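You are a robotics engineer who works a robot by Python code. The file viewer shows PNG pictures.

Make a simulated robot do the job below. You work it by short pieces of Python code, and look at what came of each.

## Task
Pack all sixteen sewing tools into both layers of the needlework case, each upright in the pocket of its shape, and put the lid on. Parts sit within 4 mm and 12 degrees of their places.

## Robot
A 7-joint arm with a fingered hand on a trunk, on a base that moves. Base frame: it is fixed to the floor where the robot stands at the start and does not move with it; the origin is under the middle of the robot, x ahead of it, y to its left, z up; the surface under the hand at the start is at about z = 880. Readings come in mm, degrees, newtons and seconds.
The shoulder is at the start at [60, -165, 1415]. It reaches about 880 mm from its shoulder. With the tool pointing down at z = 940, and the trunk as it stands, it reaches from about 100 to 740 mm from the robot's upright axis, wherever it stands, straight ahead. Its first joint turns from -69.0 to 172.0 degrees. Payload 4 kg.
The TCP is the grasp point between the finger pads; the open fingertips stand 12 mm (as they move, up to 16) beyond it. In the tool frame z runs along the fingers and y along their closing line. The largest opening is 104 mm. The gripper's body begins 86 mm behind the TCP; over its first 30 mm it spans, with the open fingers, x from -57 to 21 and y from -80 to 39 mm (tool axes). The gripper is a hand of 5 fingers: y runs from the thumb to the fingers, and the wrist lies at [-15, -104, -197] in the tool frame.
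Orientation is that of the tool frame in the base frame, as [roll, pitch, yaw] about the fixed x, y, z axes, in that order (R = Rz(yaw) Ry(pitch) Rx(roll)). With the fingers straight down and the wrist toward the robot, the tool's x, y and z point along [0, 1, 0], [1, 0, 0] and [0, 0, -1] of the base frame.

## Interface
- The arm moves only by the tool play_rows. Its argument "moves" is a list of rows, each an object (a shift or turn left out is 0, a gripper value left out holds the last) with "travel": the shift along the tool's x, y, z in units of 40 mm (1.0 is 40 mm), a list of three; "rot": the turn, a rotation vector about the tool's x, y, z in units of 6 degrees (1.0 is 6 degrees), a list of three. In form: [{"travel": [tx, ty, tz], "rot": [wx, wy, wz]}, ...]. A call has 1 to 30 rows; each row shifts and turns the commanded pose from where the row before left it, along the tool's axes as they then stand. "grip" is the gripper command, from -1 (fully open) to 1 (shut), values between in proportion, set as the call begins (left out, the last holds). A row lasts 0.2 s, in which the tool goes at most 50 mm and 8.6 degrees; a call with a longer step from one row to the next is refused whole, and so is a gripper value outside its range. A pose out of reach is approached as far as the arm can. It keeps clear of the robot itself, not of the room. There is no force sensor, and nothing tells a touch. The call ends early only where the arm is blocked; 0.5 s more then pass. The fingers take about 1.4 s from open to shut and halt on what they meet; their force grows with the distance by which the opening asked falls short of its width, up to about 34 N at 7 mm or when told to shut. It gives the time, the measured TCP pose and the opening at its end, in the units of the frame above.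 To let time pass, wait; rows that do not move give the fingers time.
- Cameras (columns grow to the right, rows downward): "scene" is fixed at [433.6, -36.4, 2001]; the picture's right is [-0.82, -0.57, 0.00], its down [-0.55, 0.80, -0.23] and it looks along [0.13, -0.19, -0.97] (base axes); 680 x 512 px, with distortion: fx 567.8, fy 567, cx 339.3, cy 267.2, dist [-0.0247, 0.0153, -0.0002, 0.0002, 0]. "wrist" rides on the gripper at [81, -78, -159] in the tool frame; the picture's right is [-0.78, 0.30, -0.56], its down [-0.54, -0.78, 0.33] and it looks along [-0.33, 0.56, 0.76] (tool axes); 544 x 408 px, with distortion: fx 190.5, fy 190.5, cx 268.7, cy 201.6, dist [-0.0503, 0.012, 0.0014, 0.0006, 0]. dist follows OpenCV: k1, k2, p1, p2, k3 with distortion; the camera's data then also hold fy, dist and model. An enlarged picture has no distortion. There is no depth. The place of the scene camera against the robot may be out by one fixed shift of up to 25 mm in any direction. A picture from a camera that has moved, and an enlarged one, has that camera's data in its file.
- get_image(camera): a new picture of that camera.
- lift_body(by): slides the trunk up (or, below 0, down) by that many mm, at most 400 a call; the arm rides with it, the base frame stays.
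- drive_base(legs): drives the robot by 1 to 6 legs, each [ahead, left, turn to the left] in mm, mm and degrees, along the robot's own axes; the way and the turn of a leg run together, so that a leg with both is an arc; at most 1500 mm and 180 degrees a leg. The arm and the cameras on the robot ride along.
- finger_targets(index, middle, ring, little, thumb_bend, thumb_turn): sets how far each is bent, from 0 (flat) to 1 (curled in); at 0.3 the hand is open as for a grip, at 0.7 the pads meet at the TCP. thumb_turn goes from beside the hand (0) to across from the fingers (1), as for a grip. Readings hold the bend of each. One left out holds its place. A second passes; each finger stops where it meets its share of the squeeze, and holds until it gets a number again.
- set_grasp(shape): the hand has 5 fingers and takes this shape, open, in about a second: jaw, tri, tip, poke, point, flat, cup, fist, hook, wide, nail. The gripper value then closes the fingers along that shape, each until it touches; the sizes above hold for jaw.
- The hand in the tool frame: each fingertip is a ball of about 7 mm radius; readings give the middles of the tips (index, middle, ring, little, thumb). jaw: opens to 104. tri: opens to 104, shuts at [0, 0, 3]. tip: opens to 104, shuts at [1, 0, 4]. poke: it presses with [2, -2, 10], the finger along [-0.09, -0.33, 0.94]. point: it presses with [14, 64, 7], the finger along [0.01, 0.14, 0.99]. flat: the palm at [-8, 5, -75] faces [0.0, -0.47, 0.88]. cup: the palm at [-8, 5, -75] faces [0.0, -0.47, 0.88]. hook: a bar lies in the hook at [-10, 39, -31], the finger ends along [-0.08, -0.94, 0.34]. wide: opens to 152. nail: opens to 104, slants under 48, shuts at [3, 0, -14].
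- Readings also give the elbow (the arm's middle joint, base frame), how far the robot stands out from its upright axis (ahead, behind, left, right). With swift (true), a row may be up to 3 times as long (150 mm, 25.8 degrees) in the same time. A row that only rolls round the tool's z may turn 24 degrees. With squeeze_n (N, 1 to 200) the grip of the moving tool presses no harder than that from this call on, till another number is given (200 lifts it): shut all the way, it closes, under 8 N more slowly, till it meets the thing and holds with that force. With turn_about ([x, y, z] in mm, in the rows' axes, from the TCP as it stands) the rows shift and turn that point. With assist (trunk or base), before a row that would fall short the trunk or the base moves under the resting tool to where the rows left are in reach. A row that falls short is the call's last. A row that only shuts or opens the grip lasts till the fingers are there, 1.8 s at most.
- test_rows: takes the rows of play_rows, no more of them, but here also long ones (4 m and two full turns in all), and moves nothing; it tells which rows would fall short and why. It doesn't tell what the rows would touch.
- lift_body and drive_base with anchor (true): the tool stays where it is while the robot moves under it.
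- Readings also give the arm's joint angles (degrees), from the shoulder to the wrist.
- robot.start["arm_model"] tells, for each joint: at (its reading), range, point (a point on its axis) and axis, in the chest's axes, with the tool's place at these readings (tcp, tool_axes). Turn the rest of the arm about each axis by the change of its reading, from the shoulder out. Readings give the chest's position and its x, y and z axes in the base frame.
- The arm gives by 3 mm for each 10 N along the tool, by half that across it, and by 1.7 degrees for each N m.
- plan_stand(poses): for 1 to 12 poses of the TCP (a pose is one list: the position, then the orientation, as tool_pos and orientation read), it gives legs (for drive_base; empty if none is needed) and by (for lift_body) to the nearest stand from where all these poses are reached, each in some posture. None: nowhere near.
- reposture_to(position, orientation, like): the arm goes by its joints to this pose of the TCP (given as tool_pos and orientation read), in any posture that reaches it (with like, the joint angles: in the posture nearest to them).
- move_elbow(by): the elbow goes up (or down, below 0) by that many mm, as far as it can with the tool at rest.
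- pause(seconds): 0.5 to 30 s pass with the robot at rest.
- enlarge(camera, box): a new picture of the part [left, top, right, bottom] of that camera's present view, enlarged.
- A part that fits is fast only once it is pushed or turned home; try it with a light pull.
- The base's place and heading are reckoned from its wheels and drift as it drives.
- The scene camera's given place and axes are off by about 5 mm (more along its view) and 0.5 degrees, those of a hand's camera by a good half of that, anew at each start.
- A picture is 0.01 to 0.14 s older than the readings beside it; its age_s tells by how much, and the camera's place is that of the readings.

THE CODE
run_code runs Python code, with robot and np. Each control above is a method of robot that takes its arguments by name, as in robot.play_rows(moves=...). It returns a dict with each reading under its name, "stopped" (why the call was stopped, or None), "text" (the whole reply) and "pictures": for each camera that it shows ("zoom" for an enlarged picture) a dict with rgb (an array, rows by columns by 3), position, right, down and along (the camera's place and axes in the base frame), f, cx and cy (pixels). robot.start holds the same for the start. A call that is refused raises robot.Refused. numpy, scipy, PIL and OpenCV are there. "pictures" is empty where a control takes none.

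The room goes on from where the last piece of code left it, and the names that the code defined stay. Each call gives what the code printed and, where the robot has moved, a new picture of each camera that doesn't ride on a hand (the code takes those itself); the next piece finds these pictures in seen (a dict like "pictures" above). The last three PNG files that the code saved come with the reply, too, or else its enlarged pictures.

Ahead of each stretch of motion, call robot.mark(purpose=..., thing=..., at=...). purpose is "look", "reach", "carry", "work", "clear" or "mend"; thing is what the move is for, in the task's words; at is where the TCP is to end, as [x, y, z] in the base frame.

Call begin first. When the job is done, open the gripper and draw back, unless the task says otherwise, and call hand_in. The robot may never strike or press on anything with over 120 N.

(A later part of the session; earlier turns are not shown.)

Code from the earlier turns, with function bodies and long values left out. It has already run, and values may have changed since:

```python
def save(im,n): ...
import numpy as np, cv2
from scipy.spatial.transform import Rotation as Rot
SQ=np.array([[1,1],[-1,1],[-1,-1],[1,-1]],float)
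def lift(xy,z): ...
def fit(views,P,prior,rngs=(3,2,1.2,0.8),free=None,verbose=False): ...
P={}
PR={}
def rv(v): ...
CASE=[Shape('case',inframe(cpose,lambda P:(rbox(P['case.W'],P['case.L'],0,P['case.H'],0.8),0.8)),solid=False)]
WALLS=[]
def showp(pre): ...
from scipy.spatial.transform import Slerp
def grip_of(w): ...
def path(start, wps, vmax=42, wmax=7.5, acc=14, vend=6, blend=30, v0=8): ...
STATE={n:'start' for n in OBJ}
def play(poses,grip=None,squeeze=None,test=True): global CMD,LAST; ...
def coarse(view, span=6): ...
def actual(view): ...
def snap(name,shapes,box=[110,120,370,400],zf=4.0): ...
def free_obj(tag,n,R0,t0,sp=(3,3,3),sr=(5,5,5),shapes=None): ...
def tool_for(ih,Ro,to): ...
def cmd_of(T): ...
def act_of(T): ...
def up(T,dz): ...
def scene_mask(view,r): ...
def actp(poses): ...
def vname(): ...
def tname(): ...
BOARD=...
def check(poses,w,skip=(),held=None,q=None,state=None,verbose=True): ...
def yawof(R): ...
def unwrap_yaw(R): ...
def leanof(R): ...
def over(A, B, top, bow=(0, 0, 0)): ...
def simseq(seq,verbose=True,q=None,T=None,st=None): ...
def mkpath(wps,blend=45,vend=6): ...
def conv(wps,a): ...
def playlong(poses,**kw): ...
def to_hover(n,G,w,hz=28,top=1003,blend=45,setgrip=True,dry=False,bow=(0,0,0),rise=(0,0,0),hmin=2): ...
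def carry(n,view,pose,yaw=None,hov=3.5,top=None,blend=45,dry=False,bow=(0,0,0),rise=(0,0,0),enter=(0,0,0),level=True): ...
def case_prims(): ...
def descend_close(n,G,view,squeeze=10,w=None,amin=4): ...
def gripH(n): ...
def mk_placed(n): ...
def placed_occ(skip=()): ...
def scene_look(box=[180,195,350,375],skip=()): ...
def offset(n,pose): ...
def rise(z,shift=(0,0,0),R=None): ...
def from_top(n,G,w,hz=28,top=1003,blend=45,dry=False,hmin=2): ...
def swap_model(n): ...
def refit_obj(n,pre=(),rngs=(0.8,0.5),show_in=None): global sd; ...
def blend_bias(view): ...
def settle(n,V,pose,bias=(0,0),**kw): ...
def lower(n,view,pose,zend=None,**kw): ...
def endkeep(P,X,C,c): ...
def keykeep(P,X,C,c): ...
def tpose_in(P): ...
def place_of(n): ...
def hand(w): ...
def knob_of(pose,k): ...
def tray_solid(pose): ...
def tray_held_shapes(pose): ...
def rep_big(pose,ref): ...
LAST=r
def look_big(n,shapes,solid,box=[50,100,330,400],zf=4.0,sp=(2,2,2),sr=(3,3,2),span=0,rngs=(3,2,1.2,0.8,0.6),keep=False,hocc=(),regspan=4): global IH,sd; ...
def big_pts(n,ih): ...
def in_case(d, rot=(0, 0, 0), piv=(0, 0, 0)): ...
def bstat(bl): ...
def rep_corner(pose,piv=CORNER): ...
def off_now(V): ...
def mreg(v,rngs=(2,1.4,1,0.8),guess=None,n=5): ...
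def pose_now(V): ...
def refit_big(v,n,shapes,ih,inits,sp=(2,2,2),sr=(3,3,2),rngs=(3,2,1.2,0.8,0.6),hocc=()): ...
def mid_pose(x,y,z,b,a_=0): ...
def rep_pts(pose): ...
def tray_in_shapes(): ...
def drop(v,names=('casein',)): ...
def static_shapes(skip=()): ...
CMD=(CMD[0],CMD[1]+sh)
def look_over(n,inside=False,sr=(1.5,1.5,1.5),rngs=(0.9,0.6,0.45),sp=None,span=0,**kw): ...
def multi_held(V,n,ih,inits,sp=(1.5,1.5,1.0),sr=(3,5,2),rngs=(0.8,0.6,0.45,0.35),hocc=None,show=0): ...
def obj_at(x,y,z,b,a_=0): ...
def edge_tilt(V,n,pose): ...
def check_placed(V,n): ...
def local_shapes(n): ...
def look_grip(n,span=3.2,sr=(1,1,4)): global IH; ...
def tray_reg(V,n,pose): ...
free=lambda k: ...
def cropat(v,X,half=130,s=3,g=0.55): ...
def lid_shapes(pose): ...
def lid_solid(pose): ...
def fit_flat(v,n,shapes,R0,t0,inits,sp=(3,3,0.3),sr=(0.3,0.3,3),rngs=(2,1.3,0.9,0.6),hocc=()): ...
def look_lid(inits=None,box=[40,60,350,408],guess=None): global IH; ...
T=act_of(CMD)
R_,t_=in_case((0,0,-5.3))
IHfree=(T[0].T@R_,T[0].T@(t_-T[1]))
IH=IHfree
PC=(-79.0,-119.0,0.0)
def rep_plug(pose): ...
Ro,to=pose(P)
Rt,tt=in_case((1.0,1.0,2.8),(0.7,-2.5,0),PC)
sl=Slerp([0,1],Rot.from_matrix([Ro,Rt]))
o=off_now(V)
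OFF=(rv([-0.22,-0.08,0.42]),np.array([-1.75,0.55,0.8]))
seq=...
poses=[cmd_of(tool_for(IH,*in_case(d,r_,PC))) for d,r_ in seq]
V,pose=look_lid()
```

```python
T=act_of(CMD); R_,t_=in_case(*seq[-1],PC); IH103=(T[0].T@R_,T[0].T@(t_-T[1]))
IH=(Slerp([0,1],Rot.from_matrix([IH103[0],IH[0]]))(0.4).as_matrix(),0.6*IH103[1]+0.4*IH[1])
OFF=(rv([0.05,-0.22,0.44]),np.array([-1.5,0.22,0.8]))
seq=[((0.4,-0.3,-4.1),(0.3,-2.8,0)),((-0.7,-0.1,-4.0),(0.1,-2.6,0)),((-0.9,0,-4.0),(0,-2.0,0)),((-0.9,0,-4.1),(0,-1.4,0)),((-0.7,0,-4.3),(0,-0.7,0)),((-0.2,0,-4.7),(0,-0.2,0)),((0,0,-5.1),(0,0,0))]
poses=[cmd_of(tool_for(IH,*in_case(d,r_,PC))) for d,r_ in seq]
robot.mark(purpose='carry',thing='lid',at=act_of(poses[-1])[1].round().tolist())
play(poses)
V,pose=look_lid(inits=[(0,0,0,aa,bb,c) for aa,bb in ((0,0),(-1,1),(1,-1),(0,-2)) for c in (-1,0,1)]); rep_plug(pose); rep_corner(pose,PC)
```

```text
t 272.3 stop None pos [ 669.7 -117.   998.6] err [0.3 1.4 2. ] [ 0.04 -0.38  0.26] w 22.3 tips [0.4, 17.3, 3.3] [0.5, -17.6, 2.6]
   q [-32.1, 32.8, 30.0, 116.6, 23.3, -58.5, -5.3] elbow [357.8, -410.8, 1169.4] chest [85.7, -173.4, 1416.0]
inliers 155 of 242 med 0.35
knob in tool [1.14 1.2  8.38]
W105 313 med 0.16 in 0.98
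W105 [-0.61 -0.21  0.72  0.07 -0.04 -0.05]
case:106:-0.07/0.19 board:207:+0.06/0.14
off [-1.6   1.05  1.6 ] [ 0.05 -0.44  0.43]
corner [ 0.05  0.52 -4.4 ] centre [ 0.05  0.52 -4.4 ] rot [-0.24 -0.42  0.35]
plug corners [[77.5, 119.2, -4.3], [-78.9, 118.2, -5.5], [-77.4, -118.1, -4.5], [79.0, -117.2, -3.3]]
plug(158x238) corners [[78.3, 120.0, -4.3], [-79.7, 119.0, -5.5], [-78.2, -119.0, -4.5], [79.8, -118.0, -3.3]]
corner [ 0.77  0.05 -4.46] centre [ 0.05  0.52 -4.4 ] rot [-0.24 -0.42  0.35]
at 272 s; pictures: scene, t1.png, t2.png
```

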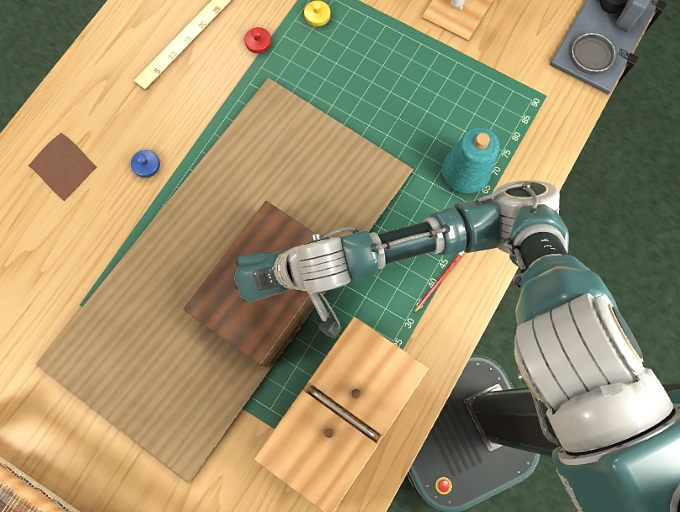

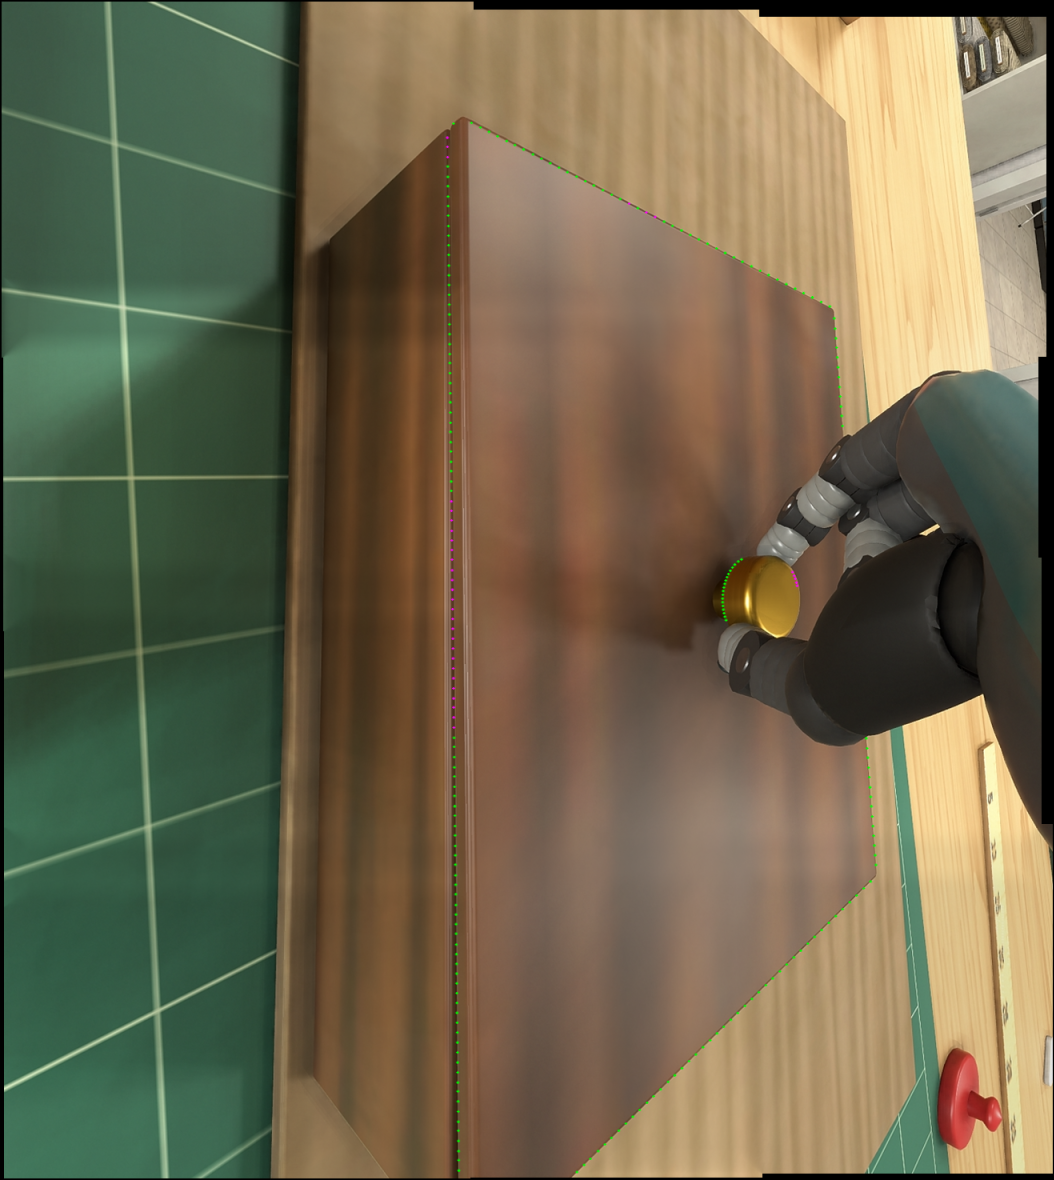

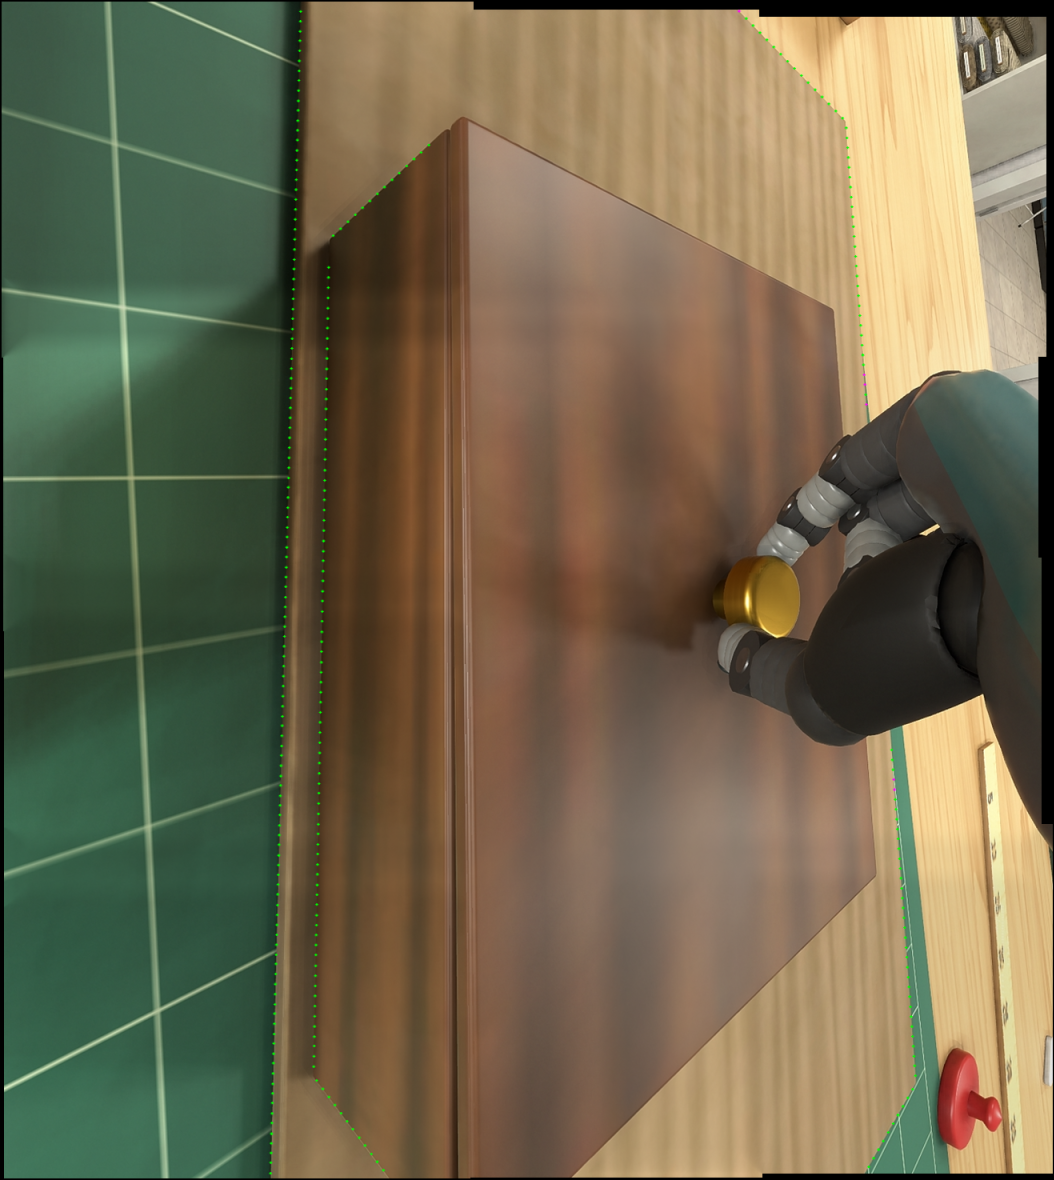

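```python
poses=[(CMD[0],CMD[1]+[0,-0.3,-1.5]),(CMD[0],CMD[1]+[0,-0.4,-3.0]),(CMD[0],CMD[1]+[0,-0.4,-3.6])]
robot.mark(purpose='work',thing='lid',at=(actual(V)[1]-[0,0,1]).round().tolist())
play(poses)
V,pose=look_lid(inits=[(0,0,0,aa,bb,c) for aa,bb in ((0,0),(0.3,0.4)) for c in (-0.3,0,0.3)]); rep_plug(pose)
```

```text
t 273.1 stop None pos [ 668.8 -117.2  996.2] err [-0.6  1.6  3.2] [ 0.12 -0.43  0.29] w 22.3 tips [0.4, 17.3, 3.3] [0.5, -17.6, 2.6]
   q [-32.2, 32.7, 29.9, 116.3, 23.4, -58.1, -5.5] elbow [357.8, -410.8, 1169.4] chest [84.8, -173.7, 1415.1]
inliers 190 of 242 med 0.32
knob in tool [1.08 1.06 7.96]
W106 314 med 0.16 in 0.98
W106 [-0.08  0.48 -0.25 -0.14  0.11 -0.04]
case:107:-0.07/0.17 board:207:+0.06/0.15
off [-1.43  1.54  3.75] [ 0.03 -0.4   0.45]
corner [-0.02  0.73 -5.44] centre [-0.02  0.73 -5.44] rot [ 0.12 -0.28  0.1 ]
plug corners [[78.0, 119.1, -4.8], [-78.4, 118.8, -5.6], [-78.0, -117.6, -6.1], [78.4, -117.3, -5.3]]
plug(158x238) corners [[78.8, 119.9, -4.8], [-79.2, 119.6, -5.6], [-78.8, -118.4, -6.1], [79.2, -118.1, -5.3]]
at 273 s; pictures: scene, t1.png, t2.png
```

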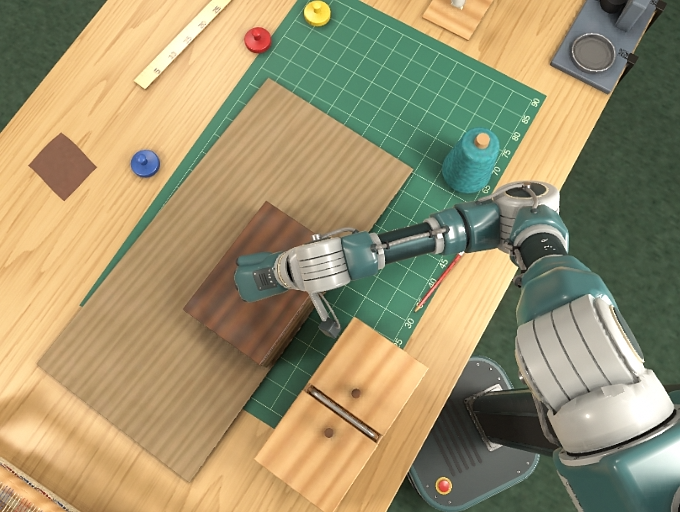

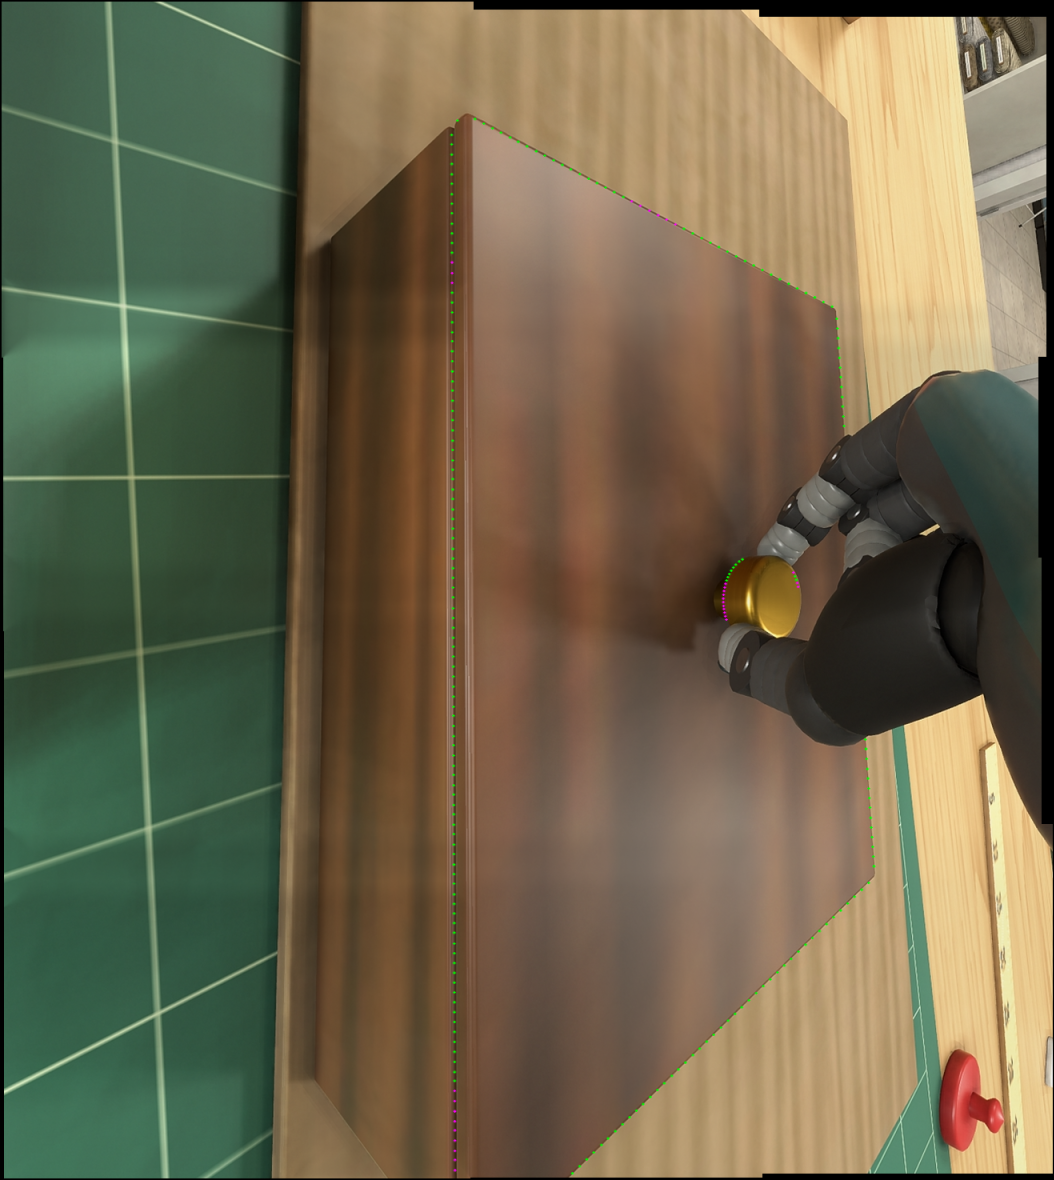

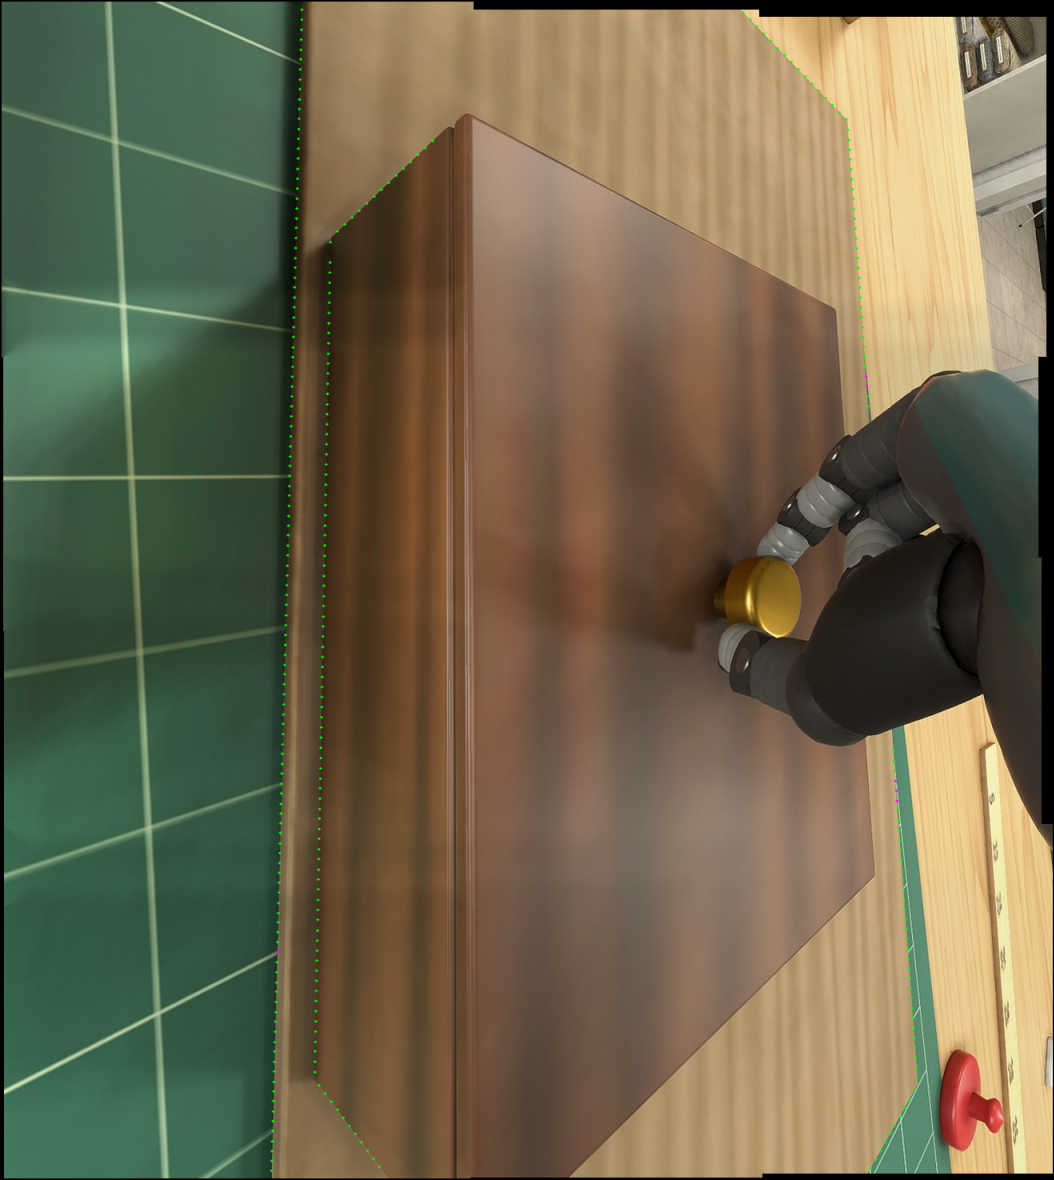

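```python
robot.mark(purpose='clear',thing='lid',at=[590,-330,1110])
play([up(CMD,1.5)],grip=grip_of(46),test=False); STATE['lid']='placed'
if LAST['gripper_width']<38: play([CMD],grip=grip_of(46),test=False)
assert LAST['gripper_width']>38
a=actp([CMD])[0]
wps=[up(CMD,60),(CMD[0],CMD[1]+np.array([590,-330,1110])-a[1])]
poses=path(CMD,wps,vmax=42,vend=8,blend=30)
res=check(actp(poses),104); assert res[0][0]>5 and res[1][0]>20
play(poses,grip=-1)
S5=scene_look([170,190,350,375]); S5['mask']=scene_mask(S5,LAST)
R_,t_=in_case((0,0.7,-5.3)); tag=tname(); p2,shp=free_obj(tag,'lid',R_,t_,(2,2,2),(0.7,0.7,1),lid_shapes)
Vo=dict(S5,shapes=shp,step=4,occ=[]); bl,sd=fit([Vo],P,PR,rngs=(1.2,0.8,0.6),free=lambda k:k.startswith(tag+'.'),verbose=True); rep_corner(p2,(0,0,0)); showp(tag)
save(S5['p']['rgb'],'t1')
p=robot.get_image(camera='wrist')['pictures']['wrist']; save(cv2.resize(p['rgb'],None,fx=2,fy=2,interpolation=cv2.INTER_CUBIC),'t2')
```

```text
t 273.8 stop None pos [ 670.3 -118.8  995.8] err [ 0.9 -0.   1.3] [ 0.02 -0.24  0.32] w 25.7 tips [0.0, 20.3, 4.6] [0.1, -19.7, 2.4]
   q [-32.2, 32.7, 29.9, 116.1, 23.4, -58.0, -5.5] elbow [357.8, -410.8, 1169.4] chest [85.1, -173.7, 1415.0]
t 274.7 stop None pos [ 670.1 -118.9  995.8] err [ 0.7 -0.1  1.3] [ 0.02 -0.24  0.32] w 46.2 tips [-0.3, 30.5, 4.3] [0.0, -30.7, 3.0]
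   q [-32.2, 32.6, 29.9, 116.2, 23.3, -58.0, -5.5] elbow [351.2, -413.8, 1165.1] chest [84.3, -174.1, 1415.2]
n=10 hand (40.7, 'spB', 0) arm (152.4, 'cone', 1) held  jm 3 ikerr 0.0 q [-62.  12.  73. 130.  66. -58. -39.] elbow [ 186. -495. 1256.]
t 277.8 stop None pos [ 593.2 -330.7 1109. ] err [ 1.  -0.  -0.6] [ 0.23 -0.27  0.29] w 97.6 tips [-0.3, 59.4, 1.5] [-0.1, -60.3, 0.9]
   q [-53.0, 9.3, 76.0, 130.6, 63.9, -67.0, -43.1] elbow [188.7, -464.6, 1210.7] chest [83.9, -174.9, 1415.5]
S106 307 med 0.34 in 0.91
corner [ 0.08  0.61 -6.06] centre [ 0.08  0.61 -6.06] rot [ 0.57 -1.46  0.15]
c210.x=-0.1±0.1 | c210.y=-0.2±0.1 | c210.z=-0.8±0.4 | c210.a=0.6±0.2 | c210.b=-1.4±0.2 | c210.c=0.2±0.0
at 283 s; pictures: scene, t1.png, t2.png
```

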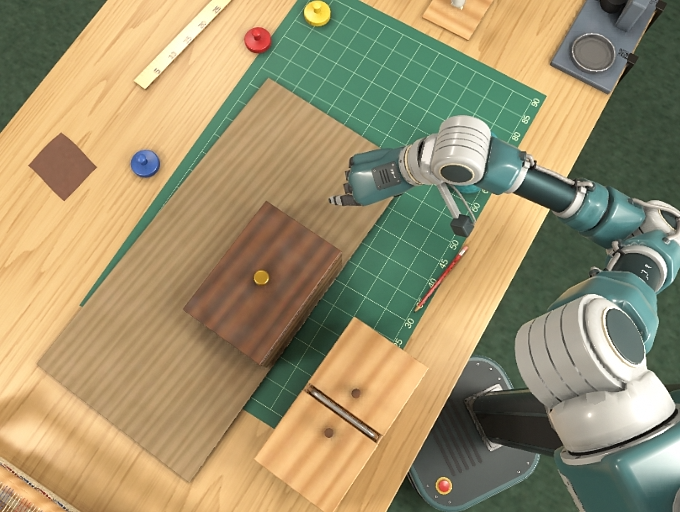

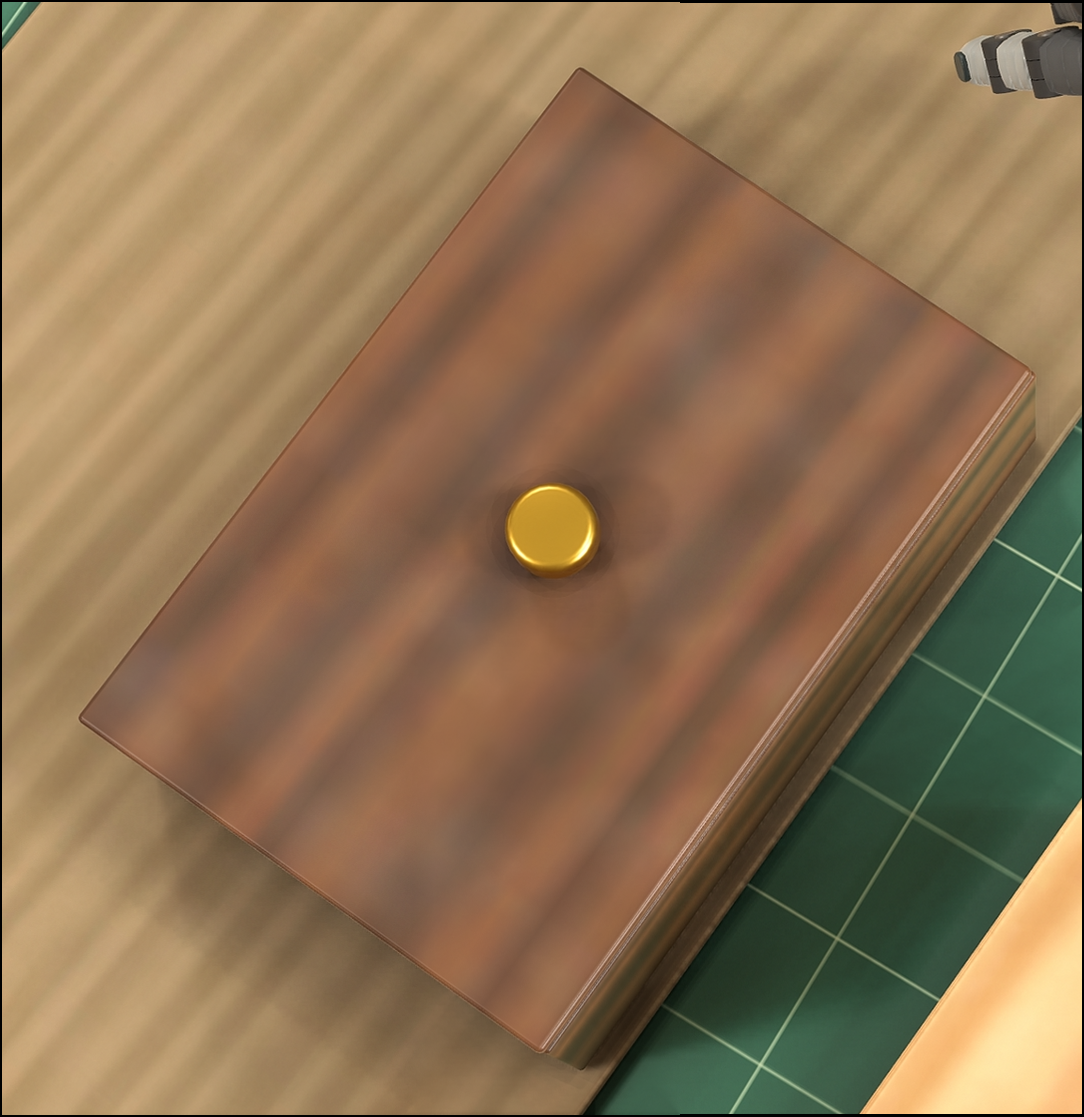

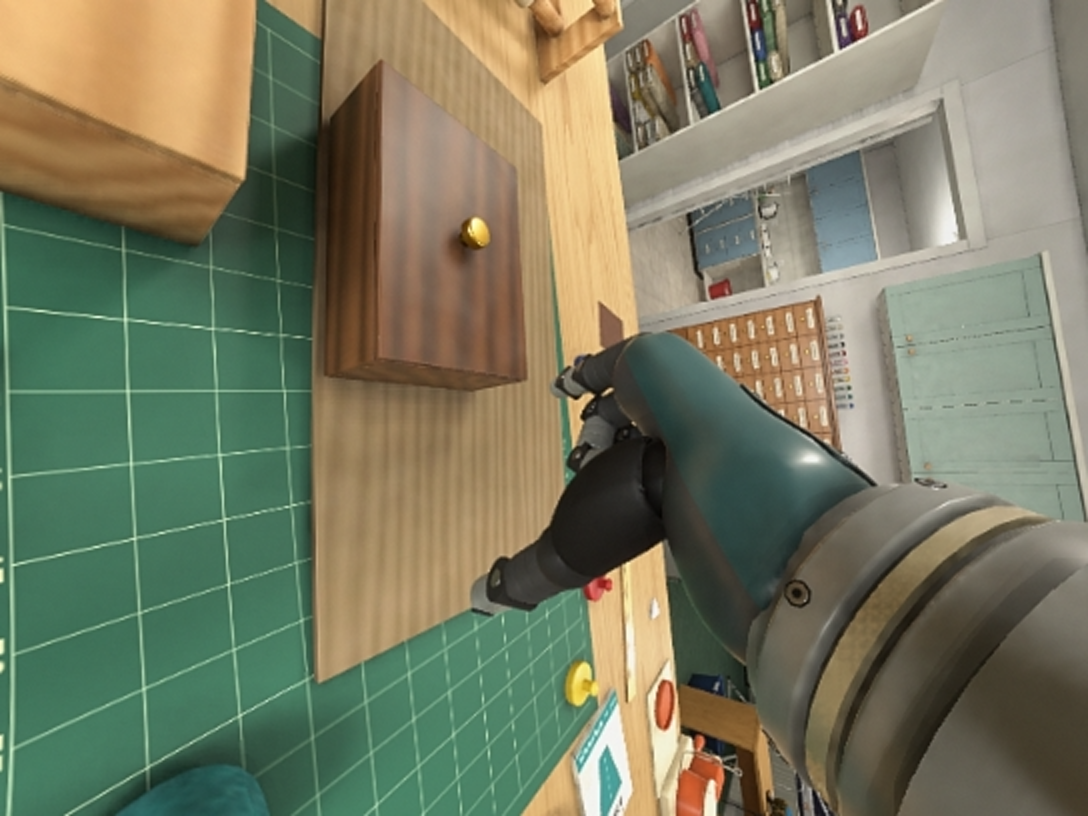

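```python
v=snap(vname(),CASE[:1]+WALLS+BOARD,[140,10,300,350],5.0); v['step']=4
R_,t_=in_case((0,0.7,-5.3)); v['occ']=lid_solid(lambda P:(R_,t_))
coarse(v,4); bl=mreg(v,rngs=(2,1.4,1.0,0.7)); bstat(bl)
pose=fit_flat(v,'lid',lid_shapes,R_,t_,[(0,0,0,0,0,0)],sp=(1.5,1.5,2),sr=(1.5,1.5,1),rngs=(1.0,0.7,0.5)); rep_corner(pose,(0,0,0))
z=robot.enlarge(camera='wrist',box=[160,135,275,220])['pictures']['zoom']; save(cv2.resize((255*(z['rgb']/255.)**0.7).astype(np.uint8),None,fx=2,fy=2,interpolation=cv2.INTER_CUBIC),'t2')
now=robot.get_image(camera='scene')['pictures']['scene']['rgb']; st0=robot.start['pictures']['scene']['rgb']; save(np.hstack([st0,now]),'t3')
```

```text
W107 358 med 0.15 in 0.99
W107 [-1.86 -0.34 -0.38 -0.02 -0.05 -0.08]
case:142:-0.02/0.17 board:216:+0.01/0.14
inliers 224 of 311 med 0.27
corner [ 0.5   0.77 -5.37] centre [ 0.5   0.77 -5.37] rot [-0.05 -0.24 -0.03]
at 293 s; pictures: t1.png, t2.png, t3.png
```

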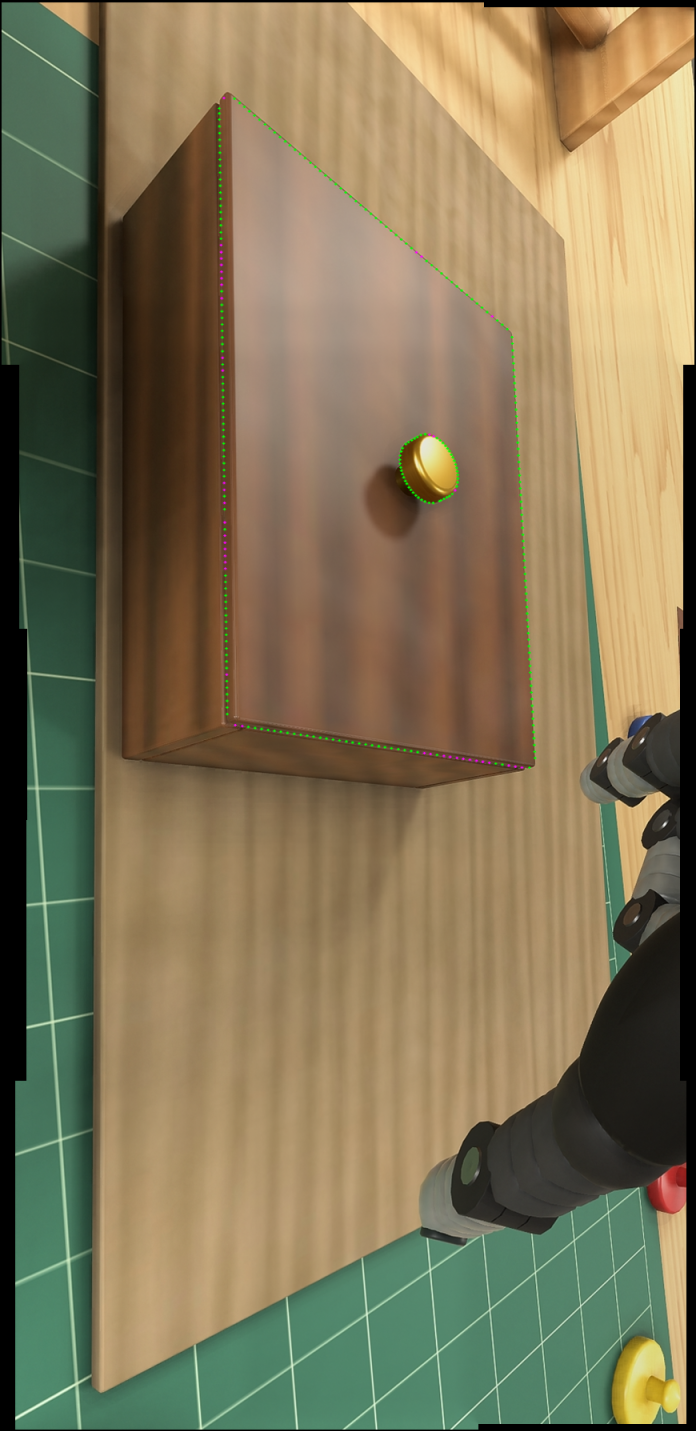

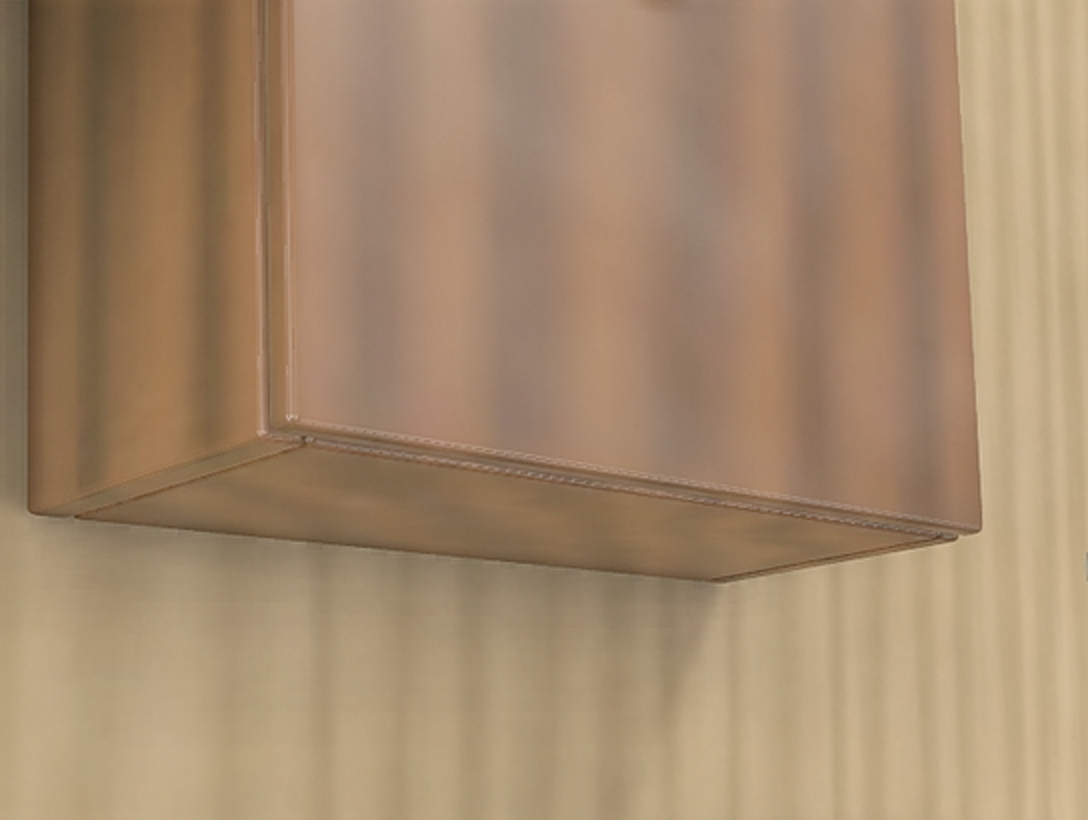

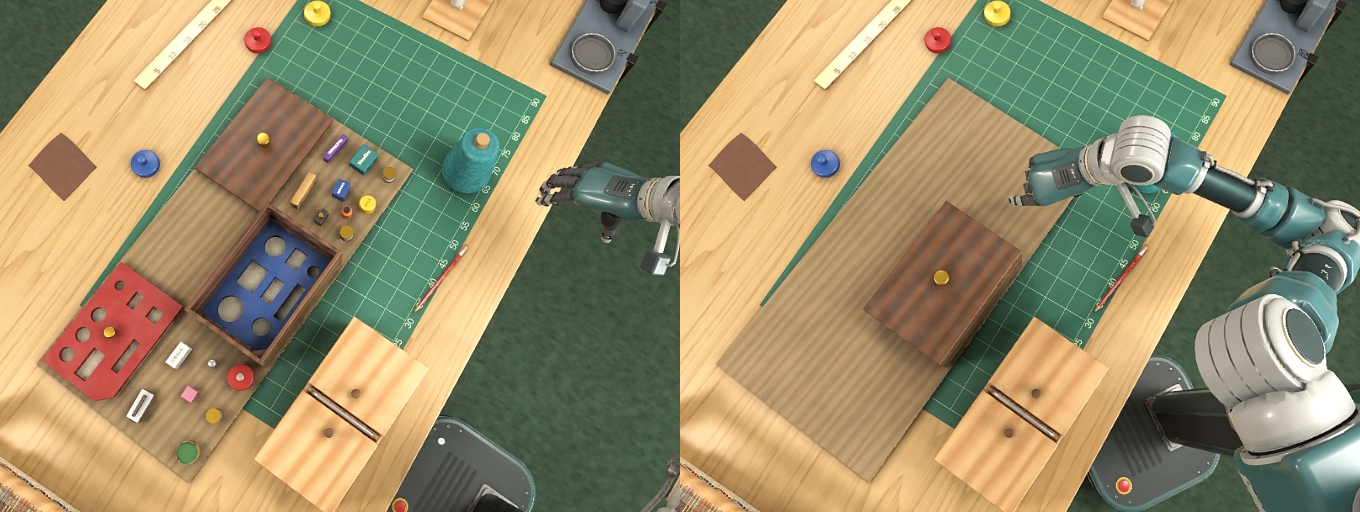

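Request:
hand_in()

```text
Handed in.
```

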